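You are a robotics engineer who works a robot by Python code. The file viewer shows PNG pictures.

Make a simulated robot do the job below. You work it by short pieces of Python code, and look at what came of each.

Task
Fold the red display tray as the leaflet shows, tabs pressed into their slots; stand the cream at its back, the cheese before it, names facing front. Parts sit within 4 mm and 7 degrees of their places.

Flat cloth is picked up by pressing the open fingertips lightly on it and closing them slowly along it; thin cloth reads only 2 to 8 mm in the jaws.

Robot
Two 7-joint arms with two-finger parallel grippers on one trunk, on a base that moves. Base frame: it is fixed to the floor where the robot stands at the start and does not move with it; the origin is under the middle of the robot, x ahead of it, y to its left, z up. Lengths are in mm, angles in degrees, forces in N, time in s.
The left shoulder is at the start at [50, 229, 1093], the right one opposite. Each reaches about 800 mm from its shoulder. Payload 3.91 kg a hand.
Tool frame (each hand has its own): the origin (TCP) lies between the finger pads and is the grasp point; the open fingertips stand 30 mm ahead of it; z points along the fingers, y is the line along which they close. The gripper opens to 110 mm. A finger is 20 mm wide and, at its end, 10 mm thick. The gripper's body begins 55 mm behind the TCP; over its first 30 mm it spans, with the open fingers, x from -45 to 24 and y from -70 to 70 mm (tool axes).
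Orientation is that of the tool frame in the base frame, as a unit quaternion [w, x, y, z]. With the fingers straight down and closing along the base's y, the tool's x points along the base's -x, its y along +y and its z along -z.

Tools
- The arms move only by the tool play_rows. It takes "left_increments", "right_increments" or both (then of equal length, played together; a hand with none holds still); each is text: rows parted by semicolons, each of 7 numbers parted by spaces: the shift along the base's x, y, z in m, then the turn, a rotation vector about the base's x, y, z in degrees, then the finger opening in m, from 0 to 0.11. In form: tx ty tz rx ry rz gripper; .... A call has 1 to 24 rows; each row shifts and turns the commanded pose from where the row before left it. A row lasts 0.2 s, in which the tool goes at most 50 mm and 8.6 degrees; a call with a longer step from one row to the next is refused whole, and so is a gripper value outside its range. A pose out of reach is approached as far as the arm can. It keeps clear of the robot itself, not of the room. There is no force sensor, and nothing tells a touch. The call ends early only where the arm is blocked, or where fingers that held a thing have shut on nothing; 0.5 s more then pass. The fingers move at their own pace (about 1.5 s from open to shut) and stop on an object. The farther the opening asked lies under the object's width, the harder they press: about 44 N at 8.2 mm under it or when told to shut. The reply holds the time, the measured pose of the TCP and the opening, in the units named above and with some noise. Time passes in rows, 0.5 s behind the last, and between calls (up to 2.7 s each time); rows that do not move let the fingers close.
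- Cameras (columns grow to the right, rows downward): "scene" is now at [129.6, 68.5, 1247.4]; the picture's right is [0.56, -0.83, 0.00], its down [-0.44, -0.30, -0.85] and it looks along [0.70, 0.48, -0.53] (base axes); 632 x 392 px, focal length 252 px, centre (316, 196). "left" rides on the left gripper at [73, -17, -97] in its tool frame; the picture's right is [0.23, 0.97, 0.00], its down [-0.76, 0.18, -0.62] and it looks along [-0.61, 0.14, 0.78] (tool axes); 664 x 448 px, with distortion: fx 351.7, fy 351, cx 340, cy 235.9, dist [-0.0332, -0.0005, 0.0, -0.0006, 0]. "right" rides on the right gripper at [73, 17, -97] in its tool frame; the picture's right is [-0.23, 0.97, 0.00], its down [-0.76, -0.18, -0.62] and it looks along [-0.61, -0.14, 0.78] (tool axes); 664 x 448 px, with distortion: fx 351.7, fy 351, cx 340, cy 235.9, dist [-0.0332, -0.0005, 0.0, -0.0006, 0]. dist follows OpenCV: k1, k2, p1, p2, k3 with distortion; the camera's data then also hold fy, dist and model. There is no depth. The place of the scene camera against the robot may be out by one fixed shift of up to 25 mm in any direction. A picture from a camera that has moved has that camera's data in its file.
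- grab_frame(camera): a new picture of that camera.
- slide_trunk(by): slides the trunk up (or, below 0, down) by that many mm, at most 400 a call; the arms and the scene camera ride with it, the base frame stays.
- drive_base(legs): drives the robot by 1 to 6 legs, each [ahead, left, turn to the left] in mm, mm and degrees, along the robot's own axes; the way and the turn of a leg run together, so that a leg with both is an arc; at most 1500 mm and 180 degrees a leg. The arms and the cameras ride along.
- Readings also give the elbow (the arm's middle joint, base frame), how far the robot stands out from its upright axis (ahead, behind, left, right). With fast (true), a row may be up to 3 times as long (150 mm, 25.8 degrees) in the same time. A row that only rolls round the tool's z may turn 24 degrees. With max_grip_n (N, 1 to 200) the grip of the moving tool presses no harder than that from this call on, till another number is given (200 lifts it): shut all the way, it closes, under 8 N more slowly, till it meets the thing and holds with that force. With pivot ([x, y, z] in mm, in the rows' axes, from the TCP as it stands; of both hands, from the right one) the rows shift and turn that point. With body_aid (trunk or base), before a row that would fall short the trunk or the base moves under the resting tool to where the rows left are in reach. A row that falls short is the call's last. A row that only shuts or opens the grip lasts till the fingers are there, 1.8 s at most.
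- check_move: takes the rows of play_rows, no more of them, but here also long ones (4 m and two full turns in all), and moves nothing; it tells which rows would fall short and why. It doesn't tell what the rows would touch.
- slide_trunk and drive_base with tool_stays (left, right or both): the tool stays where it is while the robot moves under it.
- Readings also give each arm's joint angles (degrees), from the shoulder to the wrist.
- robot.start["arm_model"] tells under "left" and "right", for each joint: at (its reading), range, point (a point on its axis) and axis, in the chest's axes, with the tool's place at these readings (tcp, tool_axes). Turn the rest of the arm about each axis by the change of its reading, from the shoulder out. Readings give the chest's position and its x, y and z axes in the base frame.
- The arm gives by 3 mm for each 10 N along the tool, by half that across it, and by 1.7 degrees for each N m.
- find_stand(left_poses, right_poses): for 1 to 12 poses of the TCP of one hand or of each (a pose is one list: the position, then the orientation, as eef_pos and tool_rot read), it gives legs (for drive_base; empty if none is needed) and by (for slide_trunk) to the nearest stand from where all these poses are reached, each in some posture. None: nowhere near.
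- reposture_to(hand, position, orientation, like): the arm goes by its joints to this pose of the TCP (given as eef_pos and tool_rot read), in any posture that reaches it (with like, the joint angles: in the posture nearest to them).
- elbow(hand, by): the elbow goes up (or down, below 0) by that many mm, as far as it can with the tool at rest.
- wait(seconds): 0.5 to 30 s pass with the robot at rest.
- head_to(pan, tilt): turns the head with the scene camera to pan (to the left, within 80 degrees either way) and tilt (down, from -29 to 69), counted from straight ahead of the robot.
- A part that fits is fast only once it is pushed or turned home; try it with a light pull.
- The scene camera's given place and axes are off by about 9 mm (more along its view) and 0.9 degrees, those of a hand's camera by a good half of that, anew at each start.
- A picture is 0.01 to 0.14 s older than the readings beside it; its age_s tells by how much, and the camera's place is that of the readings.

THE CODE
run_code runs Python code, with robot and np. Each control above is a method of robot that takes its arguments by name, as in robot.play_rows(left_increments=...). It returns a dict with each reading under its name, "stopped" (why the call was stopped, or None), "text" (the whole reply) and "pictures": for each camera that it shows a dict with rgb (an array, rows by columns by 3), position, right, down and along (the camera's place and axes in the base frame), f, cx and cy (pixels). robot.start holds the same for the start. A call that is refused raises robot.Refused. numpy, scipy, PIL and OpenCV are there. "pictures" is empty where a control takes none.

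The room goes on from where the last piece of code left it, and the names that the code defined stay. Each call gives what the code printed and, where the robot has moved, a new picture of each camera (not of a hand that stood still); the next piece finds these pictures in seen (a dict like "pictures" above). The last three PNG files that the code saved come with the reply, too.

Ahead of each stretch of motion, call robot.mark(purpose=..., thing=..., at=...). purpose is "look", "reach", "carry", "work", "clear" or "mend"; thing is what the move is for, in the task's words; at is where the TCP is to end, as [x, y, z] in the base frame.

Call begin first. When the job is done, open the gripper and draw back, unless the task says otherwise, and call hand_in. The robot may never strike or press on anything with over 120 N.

Request:
begin()

```text
The code runs in /workdir/runs/start0.
t: 0.0
left_eef_pos: [271.0, 382.2, 1081.0]
left_tool_rot: [0.0, 0.0, 1.0, 0.001]
left_finger_gap: 110.1
left_joint angles: [28.9, 116.6, -5.1, 124.0, 124.0, -97.0, 28.0]
left_elbow: [1.8, 506.6, 1223.2]
right_eef_pos: [346.1, 67.6, 1147.1]
right_tool_rot: [0.0, 0.0, 1.0, 0.001]
right_finger_gap: 110.0
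right_joint angles: [111.0, -1.0, -67.3, 82.6, -70.3, 113.4, -88.0]
right_elbow: [336.4, -203.4, 1208.1]
trunk travel left (down, up): [-313.0, 190.0]
robot x, y, heading: [1.6, 0.5, -0.4]
stands out: [404.0, 295.0, 580.0, 295.0]
chest position: [0.8, -0.6, 1092.6]
chest axes: [[1.0, 0.0, 0.0], [0.0, 1.0, 0.0], [0.0, 0.0, 1.0]]
head pan, tilt: [34.3, 32.2]
at 0 s; pictures: scene, right, left
```

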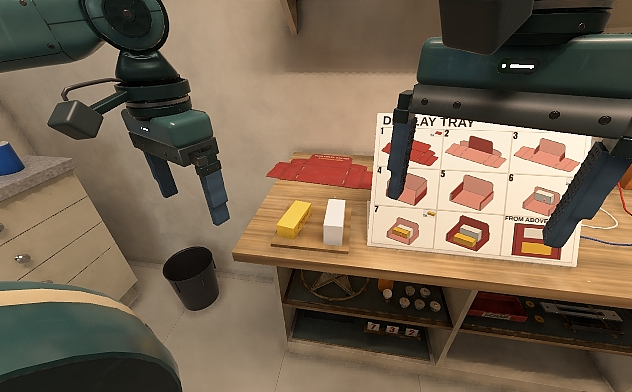

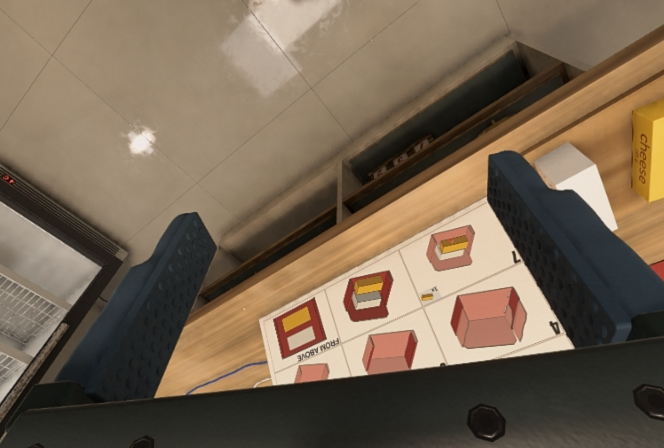

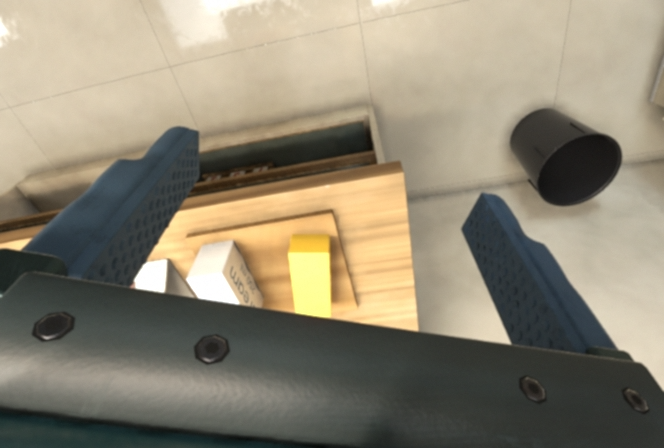

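```python
from PIL import Image
import cv2
print(robot.start.keys())
for k,v in robot.start.items():
    if k not in('pictures',): print(k, v)
P=robot.start['pictures']
for k,p in P.items():
    print(k,{a:(b if a!='rgb' else b.shape) for a,b in p.items()})
def crop(p,box,s,name):
    rgb=p['rgb'] if isinstance(p,dict) else p
    im=Image.fromarray(np.asarray(rgb).astype(np.uint8)).crop(box)
    im=im.resize((int(im.width*s),int(im.height*s)),Image.LANCZOS); im.save(name)
crop(P['scene'],(360,100,600,280),5,'a.png')
crop(P['scene'],(240,130,400,270),7,'b.png')
crop(P['right'],(240,180,600,400),3.5,'c.png')
```

```text
dict_keys(['stopped', 'text', 't', 'left_eef_pos', 'left_tool_rot', 'left_finger_gap', 'left_joint angles', 'left_elbow', 'right_eef_pos', 'right_tool_rot', 'right_finger_gap', 'right_joint angles', 'right_elbow', 'trunk travel left (down, up)', 'robot x, y, heading', 'stands out', 'chest position', 'chest axes', 'head pan, tilt', 'pictures', 'arm_model'])
stopped None
text t: 0.0
left_eef_pos: [271.0, 382.2, 1081.0]
left_tool_rot: [0.0, 0.0, 1.0, 0.001]
left_finger_gap: 110.1
left_joint angles: [28.9, 116.6, -5.1, 124.0, 124.0, -97.0, 28.0]
left_elbow: [1.8, 506.6, 1223.2]
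right_eef_pos: [346.1, 67.6, 1147.1]
right_tool_rot: [0.0, 0.0, 1.0, 0.001]
right_finger_gap: 110.0
right_joint angles: [111.0, -1.0, -67.3, 82.6, -70.3, 113.4, -88.0]
right_elbow: [336.4, -203.4, 1208.1]
trunk travel left (down, up): [-313.0, 190.0]
robot x, y, heading: [1.6, 0.5, -0.4]
stands out: [404.0, 295.0, 580.0, 295.0]
chest position: [0.8, -0.6, 1092.6]
chest axes: [[1.0, 0.0, 0.0], [0.0, 1.0, 0.0], [0.0, 0.0, 1.0]]
head pan, tilt: [34.3, 32.2]
t 0.0
left_eef_pos [271.0, 382.2, 1081.0]
left_tool_rot [0.0, 0.0, 1.0, 0.001]
left_finger_gap 110.1
left_joint angles [28.9, 116.6, -5.1, 124.0, 124.0, -97.0, 28.0]
left_elbow [1.8, 506.6, 1223.2]
right_eef_pos [346.1, 67.6, 1147.1]
right_tool_rot [0.0, 0.0, 1.0, 0.001]
right_finger_gap 110.0
right_joint angles [111.0, -1.0, -67.3, 82.6, -70.3, 113.4, -88.0]
right_elbow [336.4, -203.4, 1208.1]
trunk travel left (down, up) [-313.0, 190.0]
robot x, y, heading [1.6, 0.5, -0.4]
stands out [404.0, 295.0, 580.0, 295.0]
chest position [0.8, -0.6, 1092.6]
chest axes [[1.0, 0.0, 0.0], [0.0, 1.0, 0.0], [0.0, 0.0, 1.0]]
head pan, tilt [34.3, 32.2]
arm_model {'left': {'at': [28.9, 116.64, -5.13, 123.97, 124.01, -97.01, 28.0], 'range': [[-66.0, 170.0], [-23.0, 147.0], [-147.0, 147.0], [2.0, 144.0], [-164.0, 164.0], [-115.0, 115.0], [-172.0, 172.0]], 'point': [[50.0, 164.6, 0.0], [50.0, 229.0, 0.0], [29.8, 312.1, 36.5], [1.0, 506.9, 129.9], [91.7, 477.4, 152.7], [270.5, 382.3, 177.6], [270.5, 382.3, 122.6]], 'axis': [[0.0, -1.0, 0.0], [0.8755, 0.0, 0.4833], [0.2167, -0.8939, -0.3925], [0.352, 0.4465, -0.8226], [-0.8762, 0.4663, -0.1219], [-0.4698, -0.8828, -0.0003], [0.0, -0.0003, 1.0]], 'slides': [False, False, False, False, False, False, False], 'tcp': [270.5, 382.3, -12.4], 'tool_axes': [[-1.0, 0.0003, 0.0], [0.0003, 1.0, 0.0003],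 [0.0, 0.0003, -1.0]]}, 'right': {'at': [111.0, -0.98, -67.3, 82.6, -70.26, 113.43, -88.03], 'range': [[-66.0, 170.0], [-23.0, 147.0], [-147.0, 147.0], [2.0, 144.0], [-164.0, 164.0], [-115.0, 115.0], [-172.0, 172.0]], 'point': [[50.0, -164.6, 0.0], [50.0, -229.0, 0.0], [136.8, -227.4, 33.3], [336.3, -205.3, 118.2], [352.2, -119.3, 162.6], [345.7, 67.8, 243.7], [345.7, 67.8, 188.7]], 'axis': [[0.0, -1.0, 0.0], [0.3584, 0.0, -0.9336], [0.9334, 0.0171, 0.3584], [-0.3245, -0.3859, 0.8636], [-0.0316, 0.9169, 0.3979], [-0.9994, -0.0344, 0.0001], [-0.0001, 0.0003, -1.0]], 'slides': [False, False, False, False, False, False, False], 'tcp': [345.7, 67.8, 53.7], 'tool_axes': [[-1.0, -0.0001, 0.0001], [-0.0001, 1.0, 0.0003], [-0.0001, 0.0003, -1.0]]}}
scene {'position': array([ 129.6,   68.5, 1247.4]), 'right': array([ 0.5641, -0.8257,  0.    ]), 'down': array([-0.4403, -0.3008, -0.846 ]), 'along': array([ 0.6986,  0.4772, -0.5332]), 'f': 251.8, 'cx': 316.0, 'cy': 196.0, 'age_s': 0.115, 'rgb': (392, 632, 3)}
right {'position': array([ 272.4,   84.7, 1242.4]), 'right': array([ 2.266e-01,  9.740e-01, -2.000e-04]), 'down': array([ 0.7621, -0.1772,  0.6227]), 'along': array([ 0.6064, -0.1412, -0.7825]), 'f': 351.7, 'cx': 340.0, 'cy': 235.9, 'fy': 351.0, 'dist': array([-0.0332, -0.0005,  0.    , -0.0006,  0.    ]), 'model': 'radial', 'age_s': 0.114, 'rgb': (448, 664, 3)}
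left {'position': array([ 196.6,  365.4, 1177.6]), 'right': array([-2.262e-01,  9.741e-01, -1.000e-04]), 'down': array([0.7609, 0.1767, 0.6242]), 'along': array([ 0.6081,  0.1412, -0.7813]), 'f': 351.7, 'cx': 340.0, 'cy': 235.9, 'fy': 351.0, 'dist': array([-0.0332, -0.0005,  0.    , -0.0006,  0.    ]), 'model': 'radial', 'age_s': 0.123, 'rgb': (448, 664, 3)}
at 0 s; pictures: a.png, b.png, c.png
```

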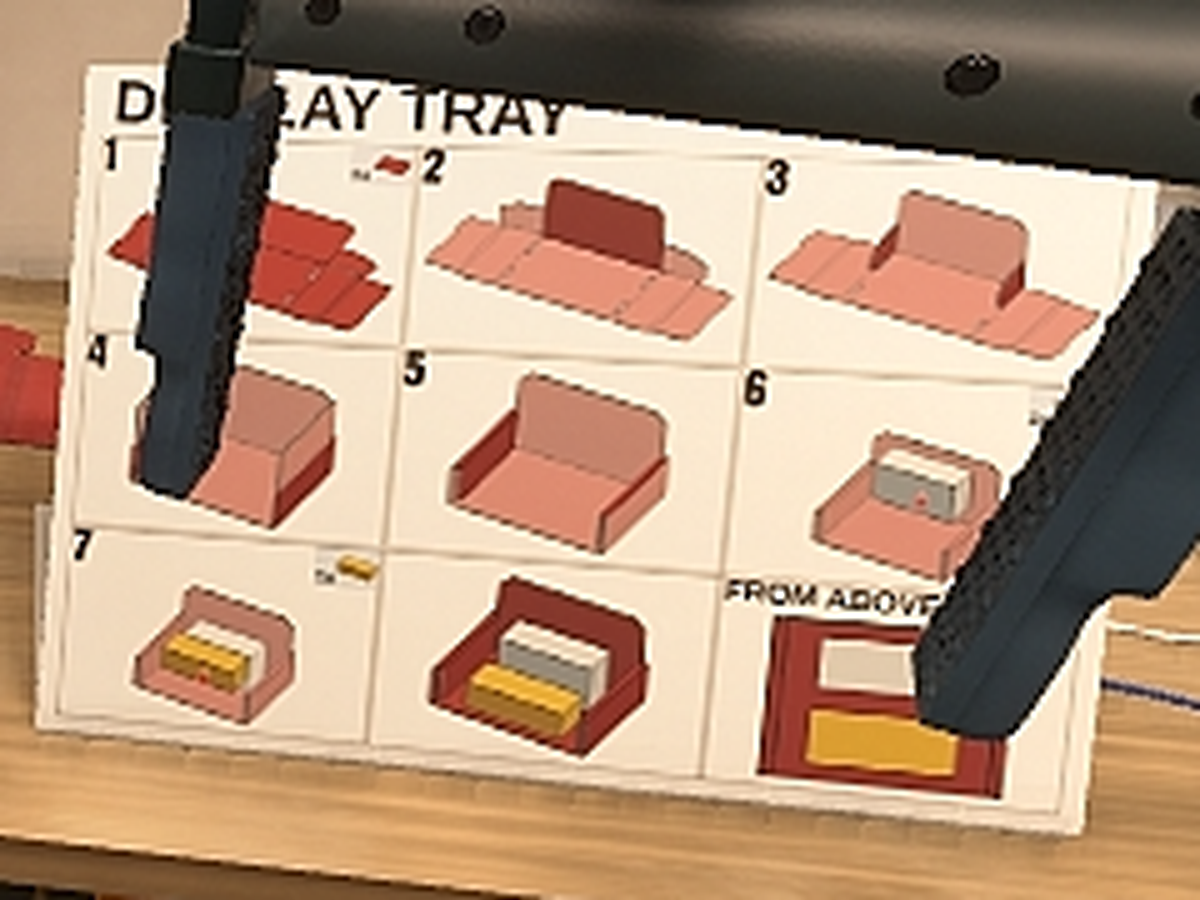

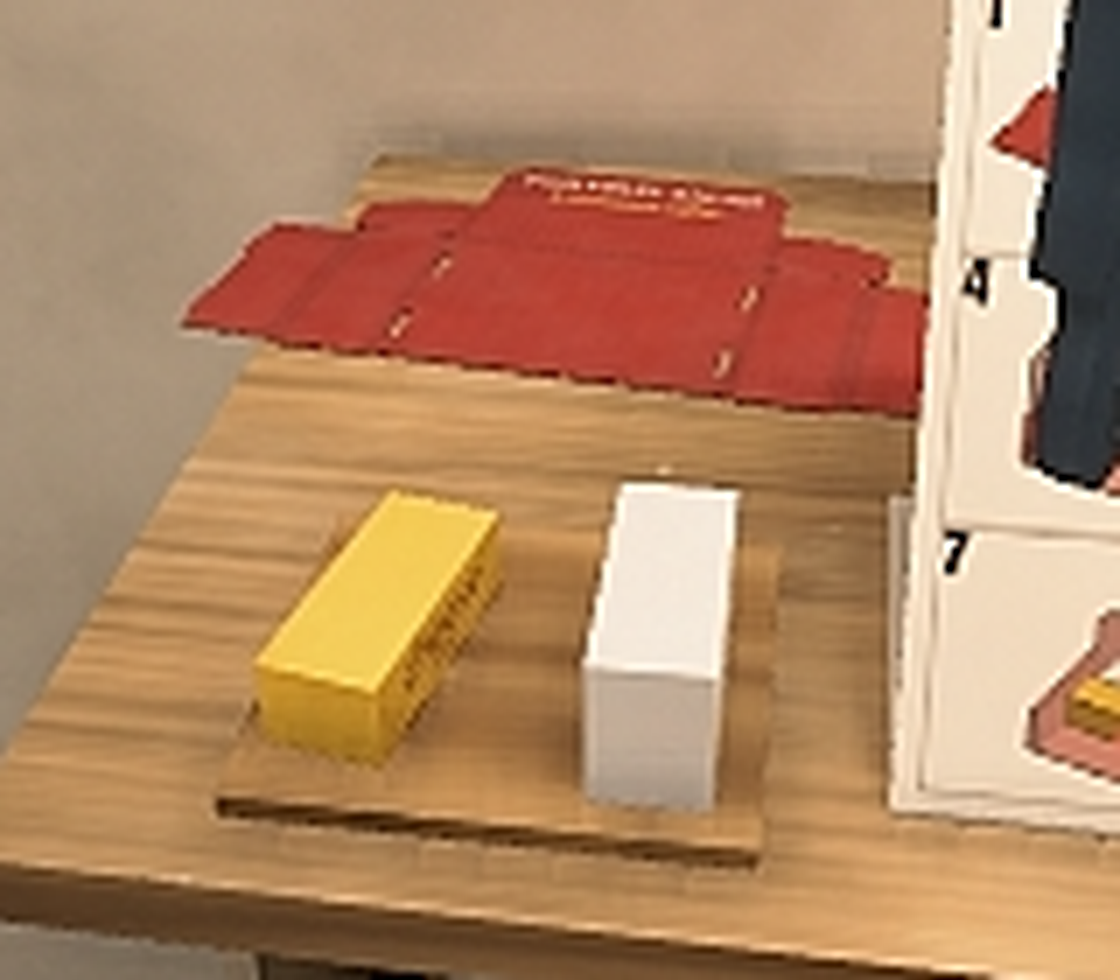

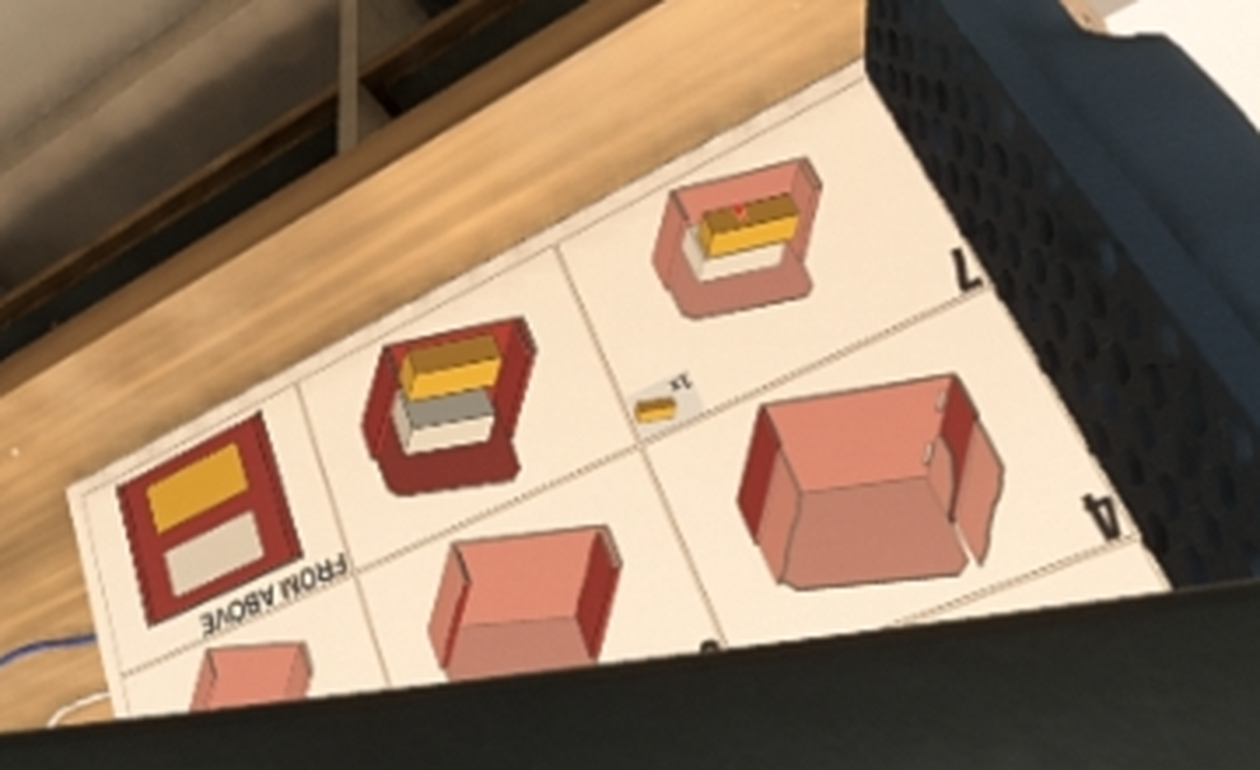

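```python
from scipy.spatial.transform import Rotation as Rot
np.set_printoptions(precision=2,suppress=True)
def camR(p):
    R=np.array([p['right'],p['down'],p['along']],float).T
    U,S,Vt=np.linalg.svd(R); return U@Vt
def KD(p):
    K=np.array([[p['f'],0,p['cx']],[0,p.get('fy',p['f']),p['cy']],[0,0,1.]])
    D=np.array(p.get('dist',np.zeros(5)),float); return K,D
def ray(p,u,v):
    K,D=KD(p)
    x=cv2.undistortPoints(np.array([[[u,v]]],float),K,D)[0,0]
    d=camR(p)@np.array([x[0],x[1],1.]); return np.array(p['position'],float),d/np.linalg.norm(d)
def onz(p,u,v,z):
    o,d=ray(p,u,v); return o+d*(z-o[2])/d[2]
def proj(p,X):
    X=np.atleast_2d(np.array(X,float)); K,D=KD(p)
    Xc=(X-np.array(p['position']))@camR(p)
    return cv2.projectPoints(Xc,np.zeros(3),np.zeros(3),K,D)[0][:,0]
def tri(obs):
    A=np.zeros((3,3));b=np.zeros(3);rs=[]
    for p,u,v in obs:
        o,d=ray(p,u,v);M=np.eye(3)-np.outer(d,d);A+=M;b+=M@o;rs.append((o,M))
    X=np.linalg.solve(A,b); return X,[round(float(np.linalg.norm(M@(X-o))),1) for o,M in rs]
S,L,R_=P['scene'],P['left'],P['right']
print('table corner',tri([(S,233,253),(L,402,172)]))
print('cheese top fl',tri([(S,276.7,224.3),(L,329,251)]))
print('cheese top fr',tri([(S,293.7,228.4),(L,289,251),(R_,651,116)]))
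print('board fl',tri([(S,271,244.5),(L,332,211)]))
print('board fr',tri([(S,348.3,251.3),(L,187,236)]))
crop(L,(120,140,440,340),4,'a.png')
crop(R_,(484,70,664,290),5,'b.png')
```

```text
table corner (array([377.29, 481.69, 807.16]), [2.8, 2.8])
cheese top fl (array([466.89, 414.36, 866.32]), [2.2, 2.2])
cheese top fr (array([466.21, 368.06, 881.24]), [7.1, 3.7, 7.4])
board fl (array([437.35, 410.73, 826.08]), [2.2, 2.2])
board fr (array([507.78, 240.95, 839.08]), [3.4, 3.4])
at 0 s; pictures: a.png, b.png
```

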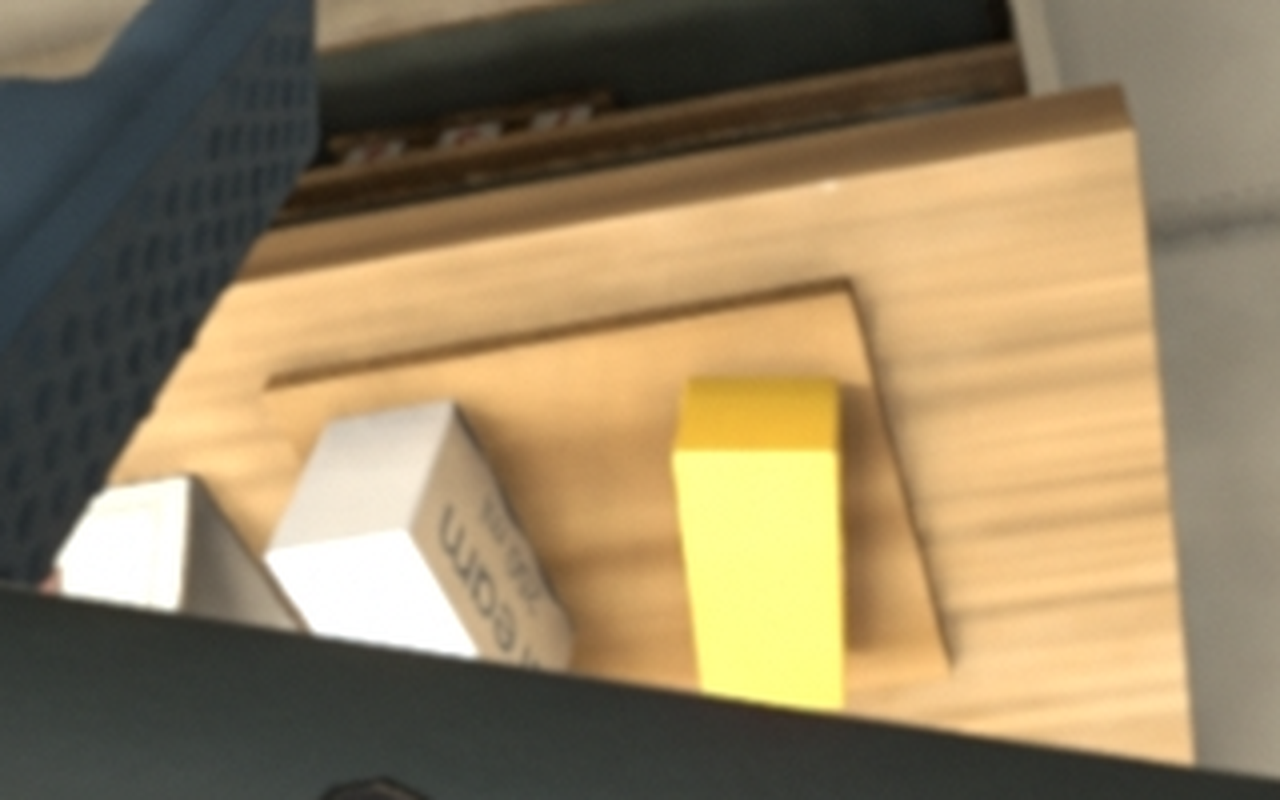

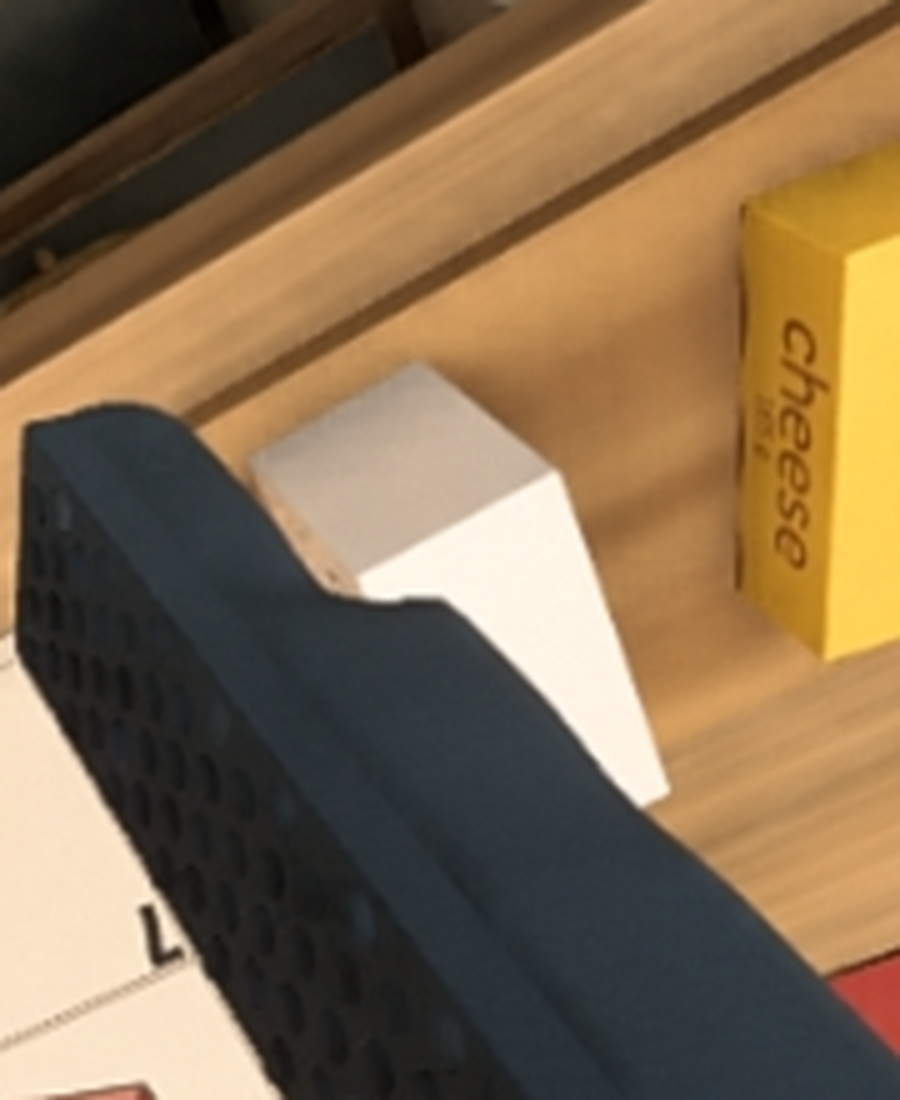

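```python
from PIL import ImageDraw
def ortho(p,z,x0,x1,y0,y1,s,name,grid=50,T=None):
    # picture: up = +x, left = +y   (T: optional function frame->base)
    xs=np.arange(x1,x0,-1/s); ys=np.arange(y1,y0,-1/s)
    X,Y=np.meshgrid(xs,ys,indexing='ij')
    pts=np.stack([X.ravel(),Y.ravel(),np.full(X.size,z,float)],1)
    if T is not None: pts=T(pts)
    K,D=KD(p); Xc=(pts-np.array(p['position']))@camR(p)
    x=Xc[:,0]/Xc[:,2];y=Xc[:,1]/Xc[:,2];r2=x*x+y*y
    k=1+D[0]*r2+D[1]*r2*r2+D[4]*r2**3
    xd=x*k+2*D[2]*x*y+D[3]*(r2+2*x*x); yd=y*k+D[2]*(r2+2*y*y)+2*D[3]*x*y
    u=K[0,0]*xd+K[0,2]; v=K[1,1]*yd+K[1,2]
    bad=(Xc[:,2]<=0)|(r2>4); u[bad]=-10
    im=cv2.remap(np.asarray(p['rgb']).astype(np.uint8),u.reshape(X.shape).astype(np.float32),v.reshape(X.shape).astype(np.float32),cv2.INTER_CUBIC)
    I=Image.fromarray(im); d=ImageDraw.Draw(I,'RGBA')
    if grid:
        for gx in np.arange(np.ceil(x0/grid)*grid,x1,grid):
            r=(x1-gx)*s; d.line([(0,r),(I.width,r)],fill=(0,255,255,70)); d.text((2,r),'%d'%gx,fill=(0,0,255,255))
        for gy in np.arange(np.ceil(y0/grid)*grid,y1,grid):
            c=(y1-gy)*s; d.line([(c,0),(c,I.height)],fill=(0,255,255,70)); d.text((c+2,2),'%d'%gy,fill=(0,0,255,255))
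    if name: I.save(name)
    return im
ortho(S,820,300,1100,-200,800,1.2,'a.png')
for n,uv in dict(corner=(233,253),frontR=(630,295),backL=(294,152),backM=(372,156),leafL=(367.5,245),leafR=(576,266)).items(): print(n,onz(S,*uv,820))
```

```text
corner [373.14 470.29 820.  ]
frontR [ 736.23 -262.61  820.  ]
backL [934.99 736.04 820.  ]
backM [1087.63  434.31  820.  ]
leafL [575.63 221.49 820.  ]
leafR [ 774.07 -186.83  820.  ]
at 0 s; pictures: a.png
```

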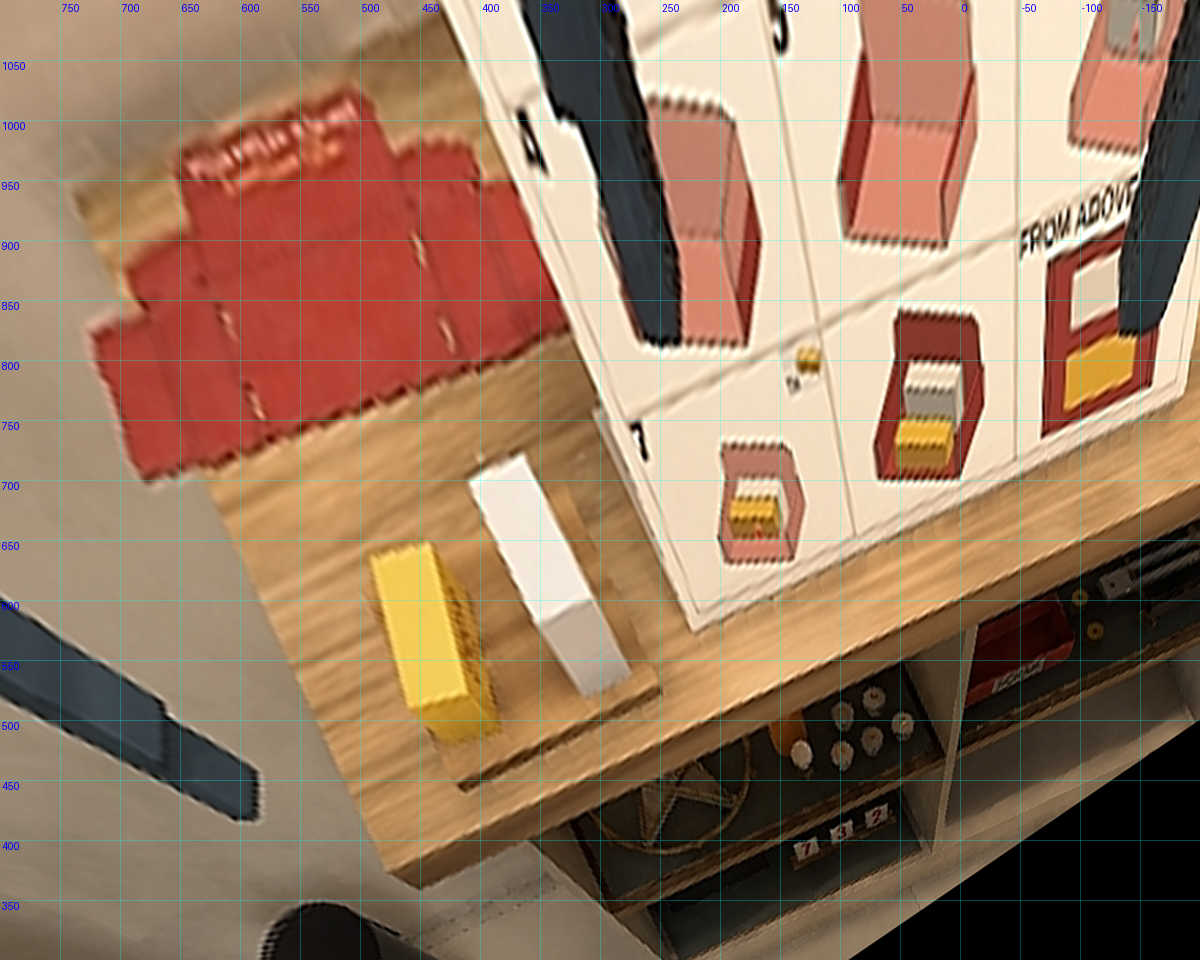

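```python
ortho(S,0,-300,2000,-300,2500,0.42,'a.png',grid=200)
def grab(cam,n=1):
    ims=[]
    for i in range(n):
        r=robot.grab_frame(camera=cam); p=r['pictures'][cam]; ims.append(p['rgb'].astype(float))
    p=dict(p); p['rgb']=np.mean(ims,0); p['all']=ims
    return p
r=robot.grab_frame(camera='right'); print(r.keys()); print(r['text'])
R0=grab('right',6); S0=grab('scene',6); L0=grab('left',4)
print(np.std(R0['all'],0).mean())
crop(R0,(250,270,410,390),8,'b.png')
crop(S0,(255,140,385,205),10,'c.png')
```

```text
dict_keys(['stopped', 'text', 'taken', 'pictures'])
taken
3.533171024019071
at 0 s; pictures: a.png, b.png, c.png
```

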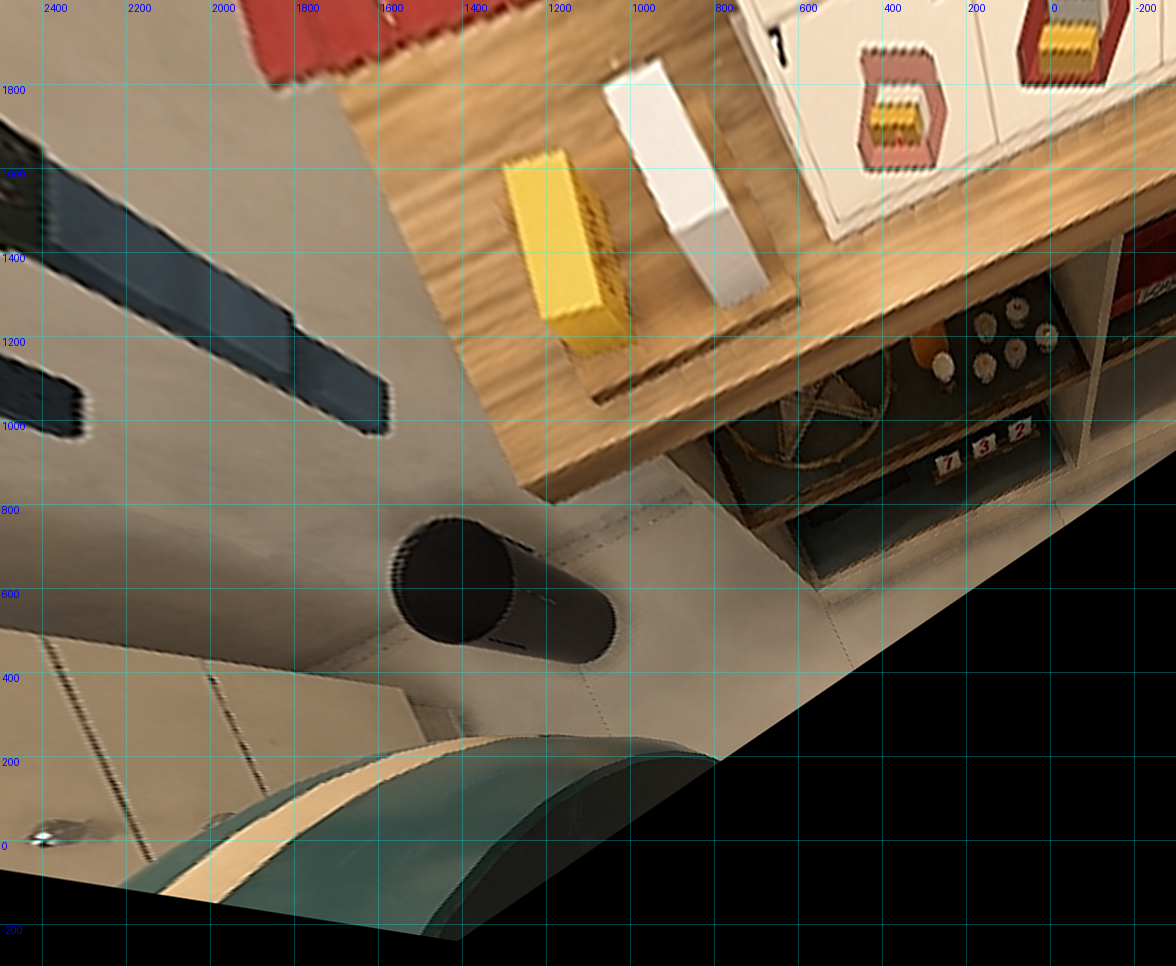

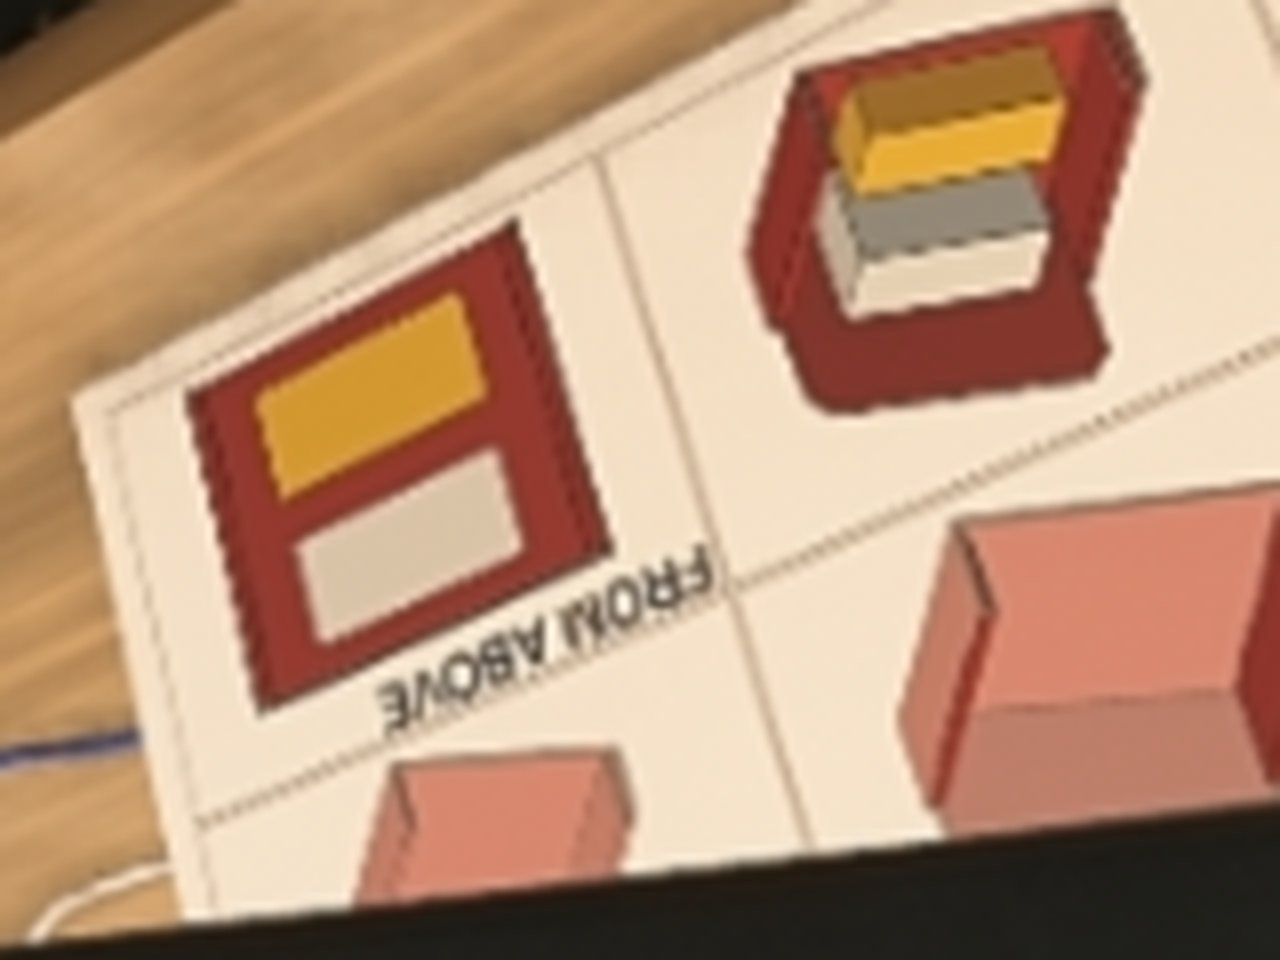

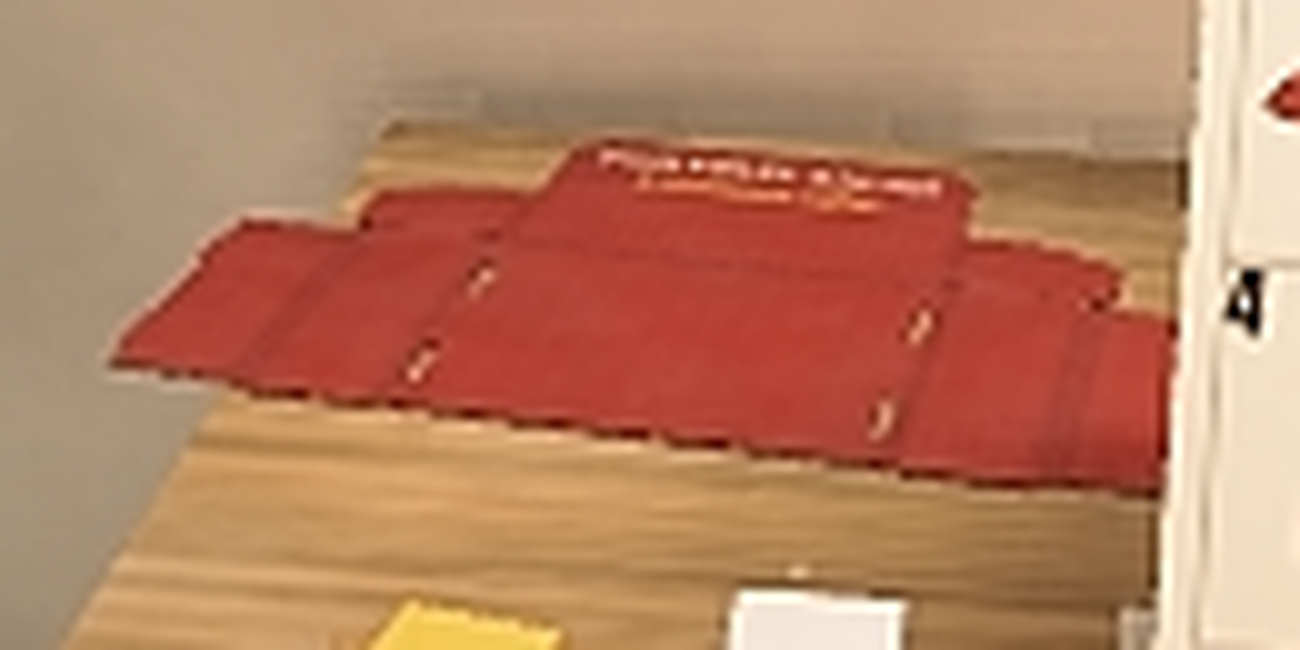

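```python
print('cab corner',tri([(S,288,347),(L,373,107),(R_,513,35)]))
print('cab shelf',tri([(S,281.5,303),(L,376,153),(R_,561,62)]))
print('bin rim c',tri([(S,188,263),(L,580,170)]))
robot.mark(purpose='look',thing='room between the robot and the bench',at=[271,382,1081])
r=robot.head_to(pan=20,tilt=69); print(r['text'])
S1=grab('scene',3); print({k:v for k,v in S1.items() if k not in('rgb','all')})
crop(S1,(0,0,632,392),2,'a.png')
```

```text
cab corner (array([568.85, 558.87,  -8.41]), [23.0, 13.6, 17.6])
cab shelf (array([566.85, 545.06, 344.25]), [8.4, 6.6, 9.7])
bin rim c (array([ 565.59, 1296.25,  108.32]), [6.5, 6.5])
t: 1.4
left_eef_pos: [271.0, 382.2, 1081.0]
left_tool_rot: [0.0, 0.0, 1.0, 0.001]
left_finger_gap: 110.1
left_joint angles: [28.9, 116.6, -5.1, 124.0, 124.0, -97.0, 28.0]
left_elbow: [1.8, 506.6, 1223.2]
right_eef_pos: [346.1, 67.6, 1147.1]
right_tool_rot: [0.0, 0.0, 1.0, 0.001]
right_finger_gap: 110.0
right_joint angles: [111.0, -1.0, -67.3, 82.6, -70.3, 113.4, -88.0]
right_elbow: [336.4, -203.4, 1208.1]
trunk travel left (down, up): [-313.0, 190.0]
robot x, y, heading: [1.6, 0.5, -0.4]
stands out: [404.0, 295.0, 580.0, 295.0]
chest position: [0.8, -0.6, 1092.6]
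chest axes: [[1.0, 0.0, 0.0], [0.0, 1.0, 0.0], [0.0, 0.0, 1.0]]
head pan, tilt: [20.0, 68.7]
{'position': array([  94.8,   23.9, 1184.5]), 'right': array([ 0.34, -0.94,  0.  ]), 'down': array([-0.88, -0.32, -0.36]), 'along': array([ 0.34,  0.12, -0.93]), 'f': 251.8, 'cx': 316.0, 'cy': 196.0, 'age_s': 0.116}
at 1 s; pictures: scene, a.png
```

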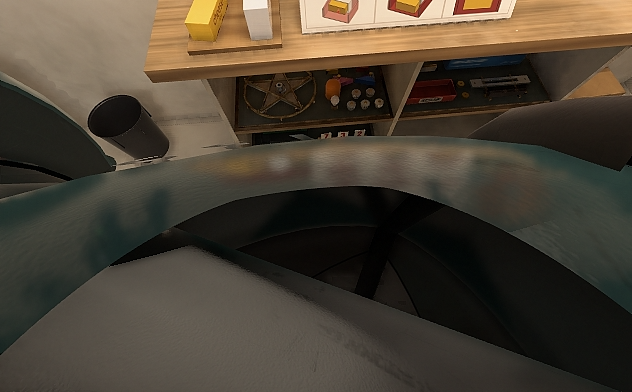

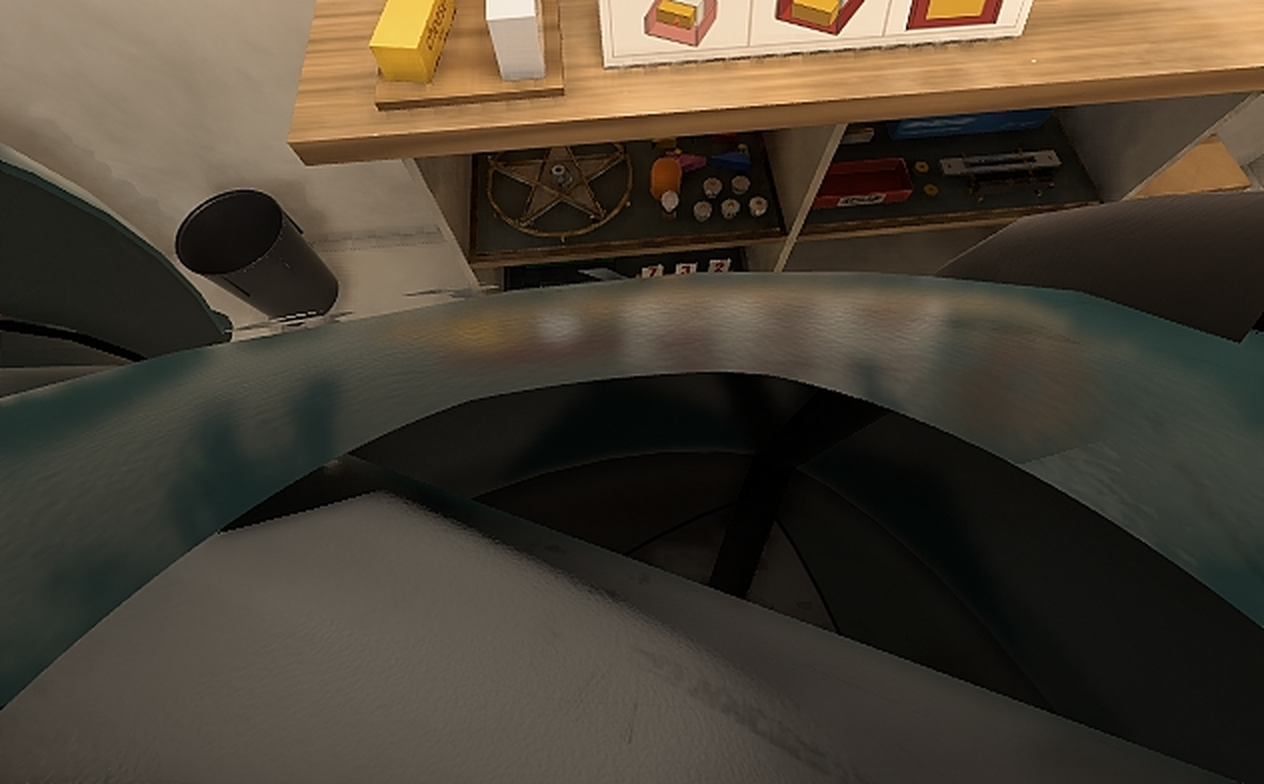

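```python
from scipy.optimize import least_squares
AM=robot.start['arm_model']
def fk(h,q):
    m=AM[h]; R=np.eye(3); t=np.zeros(3); pts=[]
    for i in range(7):
        a=np.array(m['axis'][i]);a=a/np.linalg.norm(a); p=np.array(m['point'][i])
        pts.append(R@p+t)
        Ri=Rot.from_rotvec(a*np.radians(q[i]-m['at'][i])).as_matrix()
        t=R@(p-Ri@p)+t; R=R@Ri
    return R@np.array(m['tcp'])+t, R@np.array(m['tool_axes']).T, np.array(pts)
for e in (2,10,20,30,40,60):
    q=list(AM['left']['at']);q[3]=e; _,_,pts=fk('left',q); print(e,np.linalg.norm(pts[5]-pts[1]))
print(fk('left',[0,0,0,0,0,0,0])); print(fk('right',[0,0,0,0,0,0,0]))
C0=np.array([373.,470,0]); th=np.radians(26.3); U=np.array([np.cos(th),np.sin(th),0]);V=np.array([-np.sin(th),np.cos(th),0])
def uv(X): X=np.array(X,float); return np.array([(X-C0)@U,(X-C0)@V,X[2]])
def onplane(p,u,v,p0,n):
    o,d=ray(p,u,v); return o+d*((np.array(p0)-o)@n)/(d@n)
bl=onz(S,367.5,245,820); print('bl',uv(bl),'tl',uv(onplane(S,377.3,113.4,bl,V)))
br=onz(S,576,266,820); print('br',uv(br),'tr',uv(onplane(S,591.5,136.5,br,V)))
print('br tri',tri([(S,576,266),(R_,259,320)]))
print('bl tri',tri([(S,367.5,245),(L,167.5,259)]))
for n,a in dict(fl=(266,176.2),bl=(279,162),basefl=(294,180.5),basefr=(344.5,186.5),basebl=(305,163.2),basebr=(351,168.5),topl=(313,154),topr=(352.5,157.8),foot=(367.3,201)).items(): X=onz(S,*a,821); print(n,X,uv(X))
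```

```text
2 610.6625044447977
10 611.2217926017798
20 607.735526736375
30 599.6252794441439
40 586.9528264080213
60 548.3414602805975
(array([  50.04,  228.96, -800.06]), array([[-1., -0.,  0.],
       [-0.,  1., -0.],
       [-0., -0., -1.]]), array([[  50.  ,  164.6 ,    0.  ],
       [  50.  ,  229.  ,    0.  ],
       [  49.96,  229.03,  -92.98],
       [  69.96,  229.  , -310.01],
       [  49.98,  228.99, -406.01],
       [  50.02,  229.04, -610.06],
       [  50.03,  229.02, -665.06]]))
(array([  50.1 , -229.11, -800.04]), array([[-1., -0.,  0.],
       [-0.,  1.,  0.],
       [-0.,  0., -1.]]), array([[  50.  , -164.6 ,    0.  ],
       [  50.  , -229.  ,    0.  ],
       [  49.98, -228.99,  -92.98],
       [  69.96, -229.04, -310.  ],
       [  49.94, -229.03, -406.02],
       [  50.05, -229.09, -610.04],
       [  50.07, -229.08, -665.04]]))
bl [  71.55 -312.57  820.  ] tl [ 246.73 -312.57 1090.1 ]
br [  68.53 -766.54  820.  ] tr [ 209.55 -766.54 1066.44]
br tri (array([ 732.32, -170.31,  847.7 ]), [0.0, 0.0])
bl tri (array([552.79, 214.2 , 838.7 ]), [2.3, 2.3])
fl [697.14 675.93 821.  ] [381.83  40.99 821.  ]
bl [816.68 718.98 821.  ] [508.07  26.62 821.  ]
basefl [729.03 571.77 821.  ] [364.27 -66.52 821.  ]
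basefr [792.24 404.57 821.  ] [ 346.85 -244.41  821.  ]
basebl [866.73 625.39 821.  ] [511.47 -79.45 821.  ]
basebr [927.67 450.86 821.  ] [ 488.78 -262.92  821.  ]
topl [961.82 652.71 821.  ] [608.83 -97.09 821.  ]
topr [1021.78  493.09  821.  ] [ 591.86 -266.76  821.  ]
foot [753.49 303.41 821.  ] [ 267.29 -317.93  821.  ]
at 1 s; pictures: none, as the robot has not moved
```

```python
def q2R(q): return Rot.from_quat([q[1],q[2],q[3],q[0]]).as_matrix()
def R2q(R): q=Rot.from_matrix(R).as_quat(); return [float(q[3]),float(q[0]),float(q[1]),float(q[2])]
print('bracket',uv(onplane(S,295,35,C0+630*U,U)),uv(onplane(S,283,2,C0+560*U,U)))
rows='0.08 -0.33 -0.30 0 0 0 0; '+'; '.join(['-0.02 0 0 0 0 0 0']*16)
r=robot.check_move(left_increments=rows); print(r['text'])
rows='0.08 -0.2 -0.28 -90 0 0 0; 0 -0.18 0 0 0 0 0;'+'; '.join(['-0.02 0 0 0 0 0 0']*16)
r=robot.check_move(left_increments=rows); print(r['text']); print(r.keys())
```

```text
bracket [ 630.    -32.91 1254.2 ] [ 560.    -13.86 1339.87]
left hand would fall short: row 1, 2, 3, 4, 5, 6, 7, 8, 9, 10, 11, 12, 13, 14, 15, 16, 17 (row 1: joint 1, 2 at its end (1 is at the shoulder); short by 103.0 mm and 0.0 degrees; no clear posture reaches the last pose from here; it does with the base -200.0 mm ahead and 0.0 to the left; with body_aid the robot looks for a place from which the rows are in reach)
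left hand would fall short: row 10, 11, 12, 13, 14, 15, 16, 17, 18 (row 10: the arm would meet the robot's body; short by 17.0 mm and 0.0 degrees; no clear posture reaches the last pose from here; it does with the base -200.0 mm ahead and 0.0 to the left; with body_aid the robot looks for a place from which the rows are in reach)
dict_keys(['stopped', 'text', 'left hand would fall short', 'pictures'])
at 1 s; pictures: scene
```

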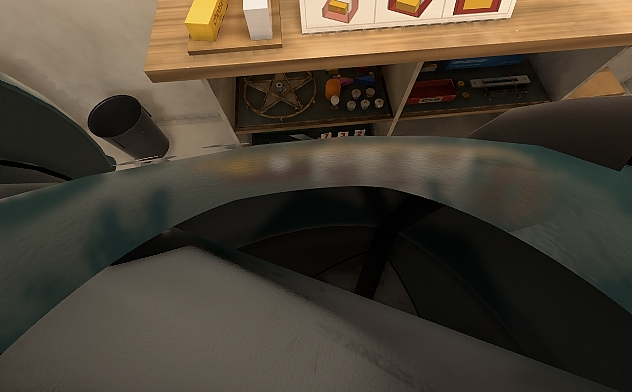

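```python
for dz in (-0.28,-0.38,-0.46):
  for dy in (-0.18,-0.25):
    rows=f'0.03 -0.2 {dz} -90 0 0 0; 0 {dy} 0 0 90 0 0;'+'; '.join(['-0.01 0 0 0 0 0 0']*22)
    r=robot.check_move(left_increments=rows); t=r['text']; print(dz,dy,t[t.find('('):][:90])
```

```text
-0.28 -0.18 (row 15: the arm would meet the robot's body; short by 6.0 mm and 0.0 degrees; no clear po
-0.28 -0.25 (row 15: the arm would meet the robot's body; short by 6.0 mm and 0.0 degrees; no clear po
-0.38 -0.18 (row 10: the arm would meet the robot's body; short by 12.0 mm and 0.0 degrees; no clear p
-0.38 -0.25 (row 10: the arm would meet the robot's body; short by 12.0 mm and 0.0 degrees; no clear p
-0.46 -0.18 (row 10: the arm would meet the robot's body; short by 12.0 mm and 0.0 degrees; no clear p
-0.46 -0.25 (row 9: the arm would meet the robot's body; short by 9.0 mm and 0.0 degrees; no clear pos
at 1 s; pictures: scene
```

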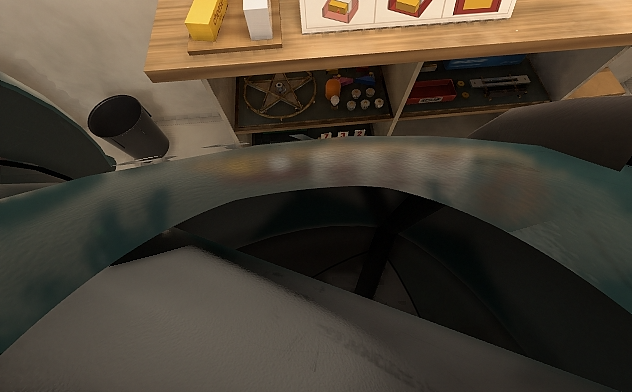

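```python
obs0={'cr_tfl':((222.5,272.75),(595.2,163.8),(323.9,224.6)),'cr_bfl':((233,240),(567.2,142.2),(324.1,244.3)),'cr_bfr':((202.5,245.25),(534.2,161.8),(341.9,245.7)),
'ch_tfr':((288.25,253),(653.6,121.6),(293.7,228.6)),'ch_bfr':((292,234.5),(633,110.6),(294.6,239.3))}
for k,(l,r_,s) in obs0.items():
    print(k,tri([(L,*l),(R_,*r_)]),tri([(L,*l),(S,*s)]))
for z in (820,830,840):
    print(z,'L',uv(onz(L,404,172.5,z)),uv(onz(L,177,211.5,z)),'R',uv(onz(R_,614,70,z)),uv(onz(R_,484,147,z)),uv(onz(R_,205,304,z)),'S',uv(onz(S,233,253,z)),uv(onz(S,630,295,z)),'S1',uv(onz(S1,144.5,71,z)),uv(onz(S1,630,32,z)))
```

```text
cr_tfl (array([488.48, 304.23, 911.73]), [5.7, 5.7]) (array([498.08, 299.82, 897.33]), [1.5, 1.5])
cr_bfl (array([488.07, 302.71, 857.11]), [5.8, 5.8]) (array([497.77, 298.06, 840.13]), [1.5, 1.5])
cr_bfr (array([505.42, 266.86, 857.09]), [6.2, 6.2]) (array([514.93, 260.86, 841.43]), [2.1, 2.1])
ch_tfr (array([464.04, 369.68, 890.4 ]), [6.1, 6.1]) (array([475.4, 368. , 870.4]), [0.9, 0.9])
ch_bfr (array([464.4 , 370.29, 856.8 ]), [6.1, 6.1]) (array([476.32, 368.6 , 835.52]), [1.7, 1.7])
820 L [  0.14  11.22 820.  ] [ -10.41 -269.01  820.  ] R [  10.01 -118.71  820.  ] [   3.23 -278.1   820.  ] [ -34.56 -806.05  820.  ] S [  0.25   0.2  820.  ] [   1.03 -817.71  820.  ] S1 [-12.47   7.84 820.  ] [ -13.07 -982.62  820.  ]
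830 L [ -5.58  10.47 830.  ] [ -15.83 -261.92  830.  ] R [   3.6  -123.02  830.  ] [  -3.03 -278.64  830.  ] [ -39.92 -794.09  830.  ] S [ -9.02  -5.7  830.  ] [  -8.26 -804.48  830.  ] S1 [-24.39   0.03 830.  ] [ -24.97 -963.25  830.  ]
840 L [-11.3    9.72 840.  ] [ -21.26 -254.84  840.  ] R [  -2.82 -127.34  840.  ] [  -9.28 -279.18  840.  ] [ -45.28 -782.13  840.  ] S [-18.29 -11.61 840.  ] [ -17.55 -791.24  840.  ] S1 [-36.31  -7.78 840.  ] [ -36.88 -943.88  840.  ]
at 1 s; pictures: none, as the robot has not moved
```

```python
robot.mark(purpose='reach',thing='red display tray',at=[558,571,1147])
r=robot.head_to(pan=-5,tilt=38)
r=robot.drive_base(legs=[[208,504,0]]); print(r['text'])
S2=grab('scene',4); R2=grab('right',4); L2=grab('left',4)
crop(S2,(0,0,632,392),2,'a.png');crop(R2,(0,0,664,448),2,'b.png')
```

```text
t: 7.5
left_eef_pos: [466.0, 885.3, 1080.4]
left_tool_rot: [0.0, -0.005, 1.0, 0.0]
left_finger_gap: 110.1
left_joint angles: [28.9, 116.6, -5.1, 124.0, 124.0, -97.0, 28.0]
left_elbow: [195.8, 1006.2, 1222.8]
right_eef_pos: [547.2, 572.2, 1147.1]
right_tool_rot: [0.001, -0.007, 1.0, 0.0]
right_finger_gap: 110.0
right_joint angles: [111.0, -1.0, -67.3, 82.6, -70.3, 113.4, -88.0]
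right_elbow: [539.6, 298.7, 1212.8]
trunk travel left (down, up): [-313.0, 190.0]
robot x, y, heading: [202.5, 500.2, 0.5]
stands out: [405.0, 295.0, 580.0, 295.0]
chest position: [201.7, 500.1, 1094.1]
chest axes: [[0.9999, 0.0116, -0.0005], [-0.0116, 0.9999, -0.0006], [0.0004, 0.0006, 1.0]]
head pan, tilt: [-5.0, 38.0]
at 8 s; pictures: scene, right, left, a.png, b.png
```

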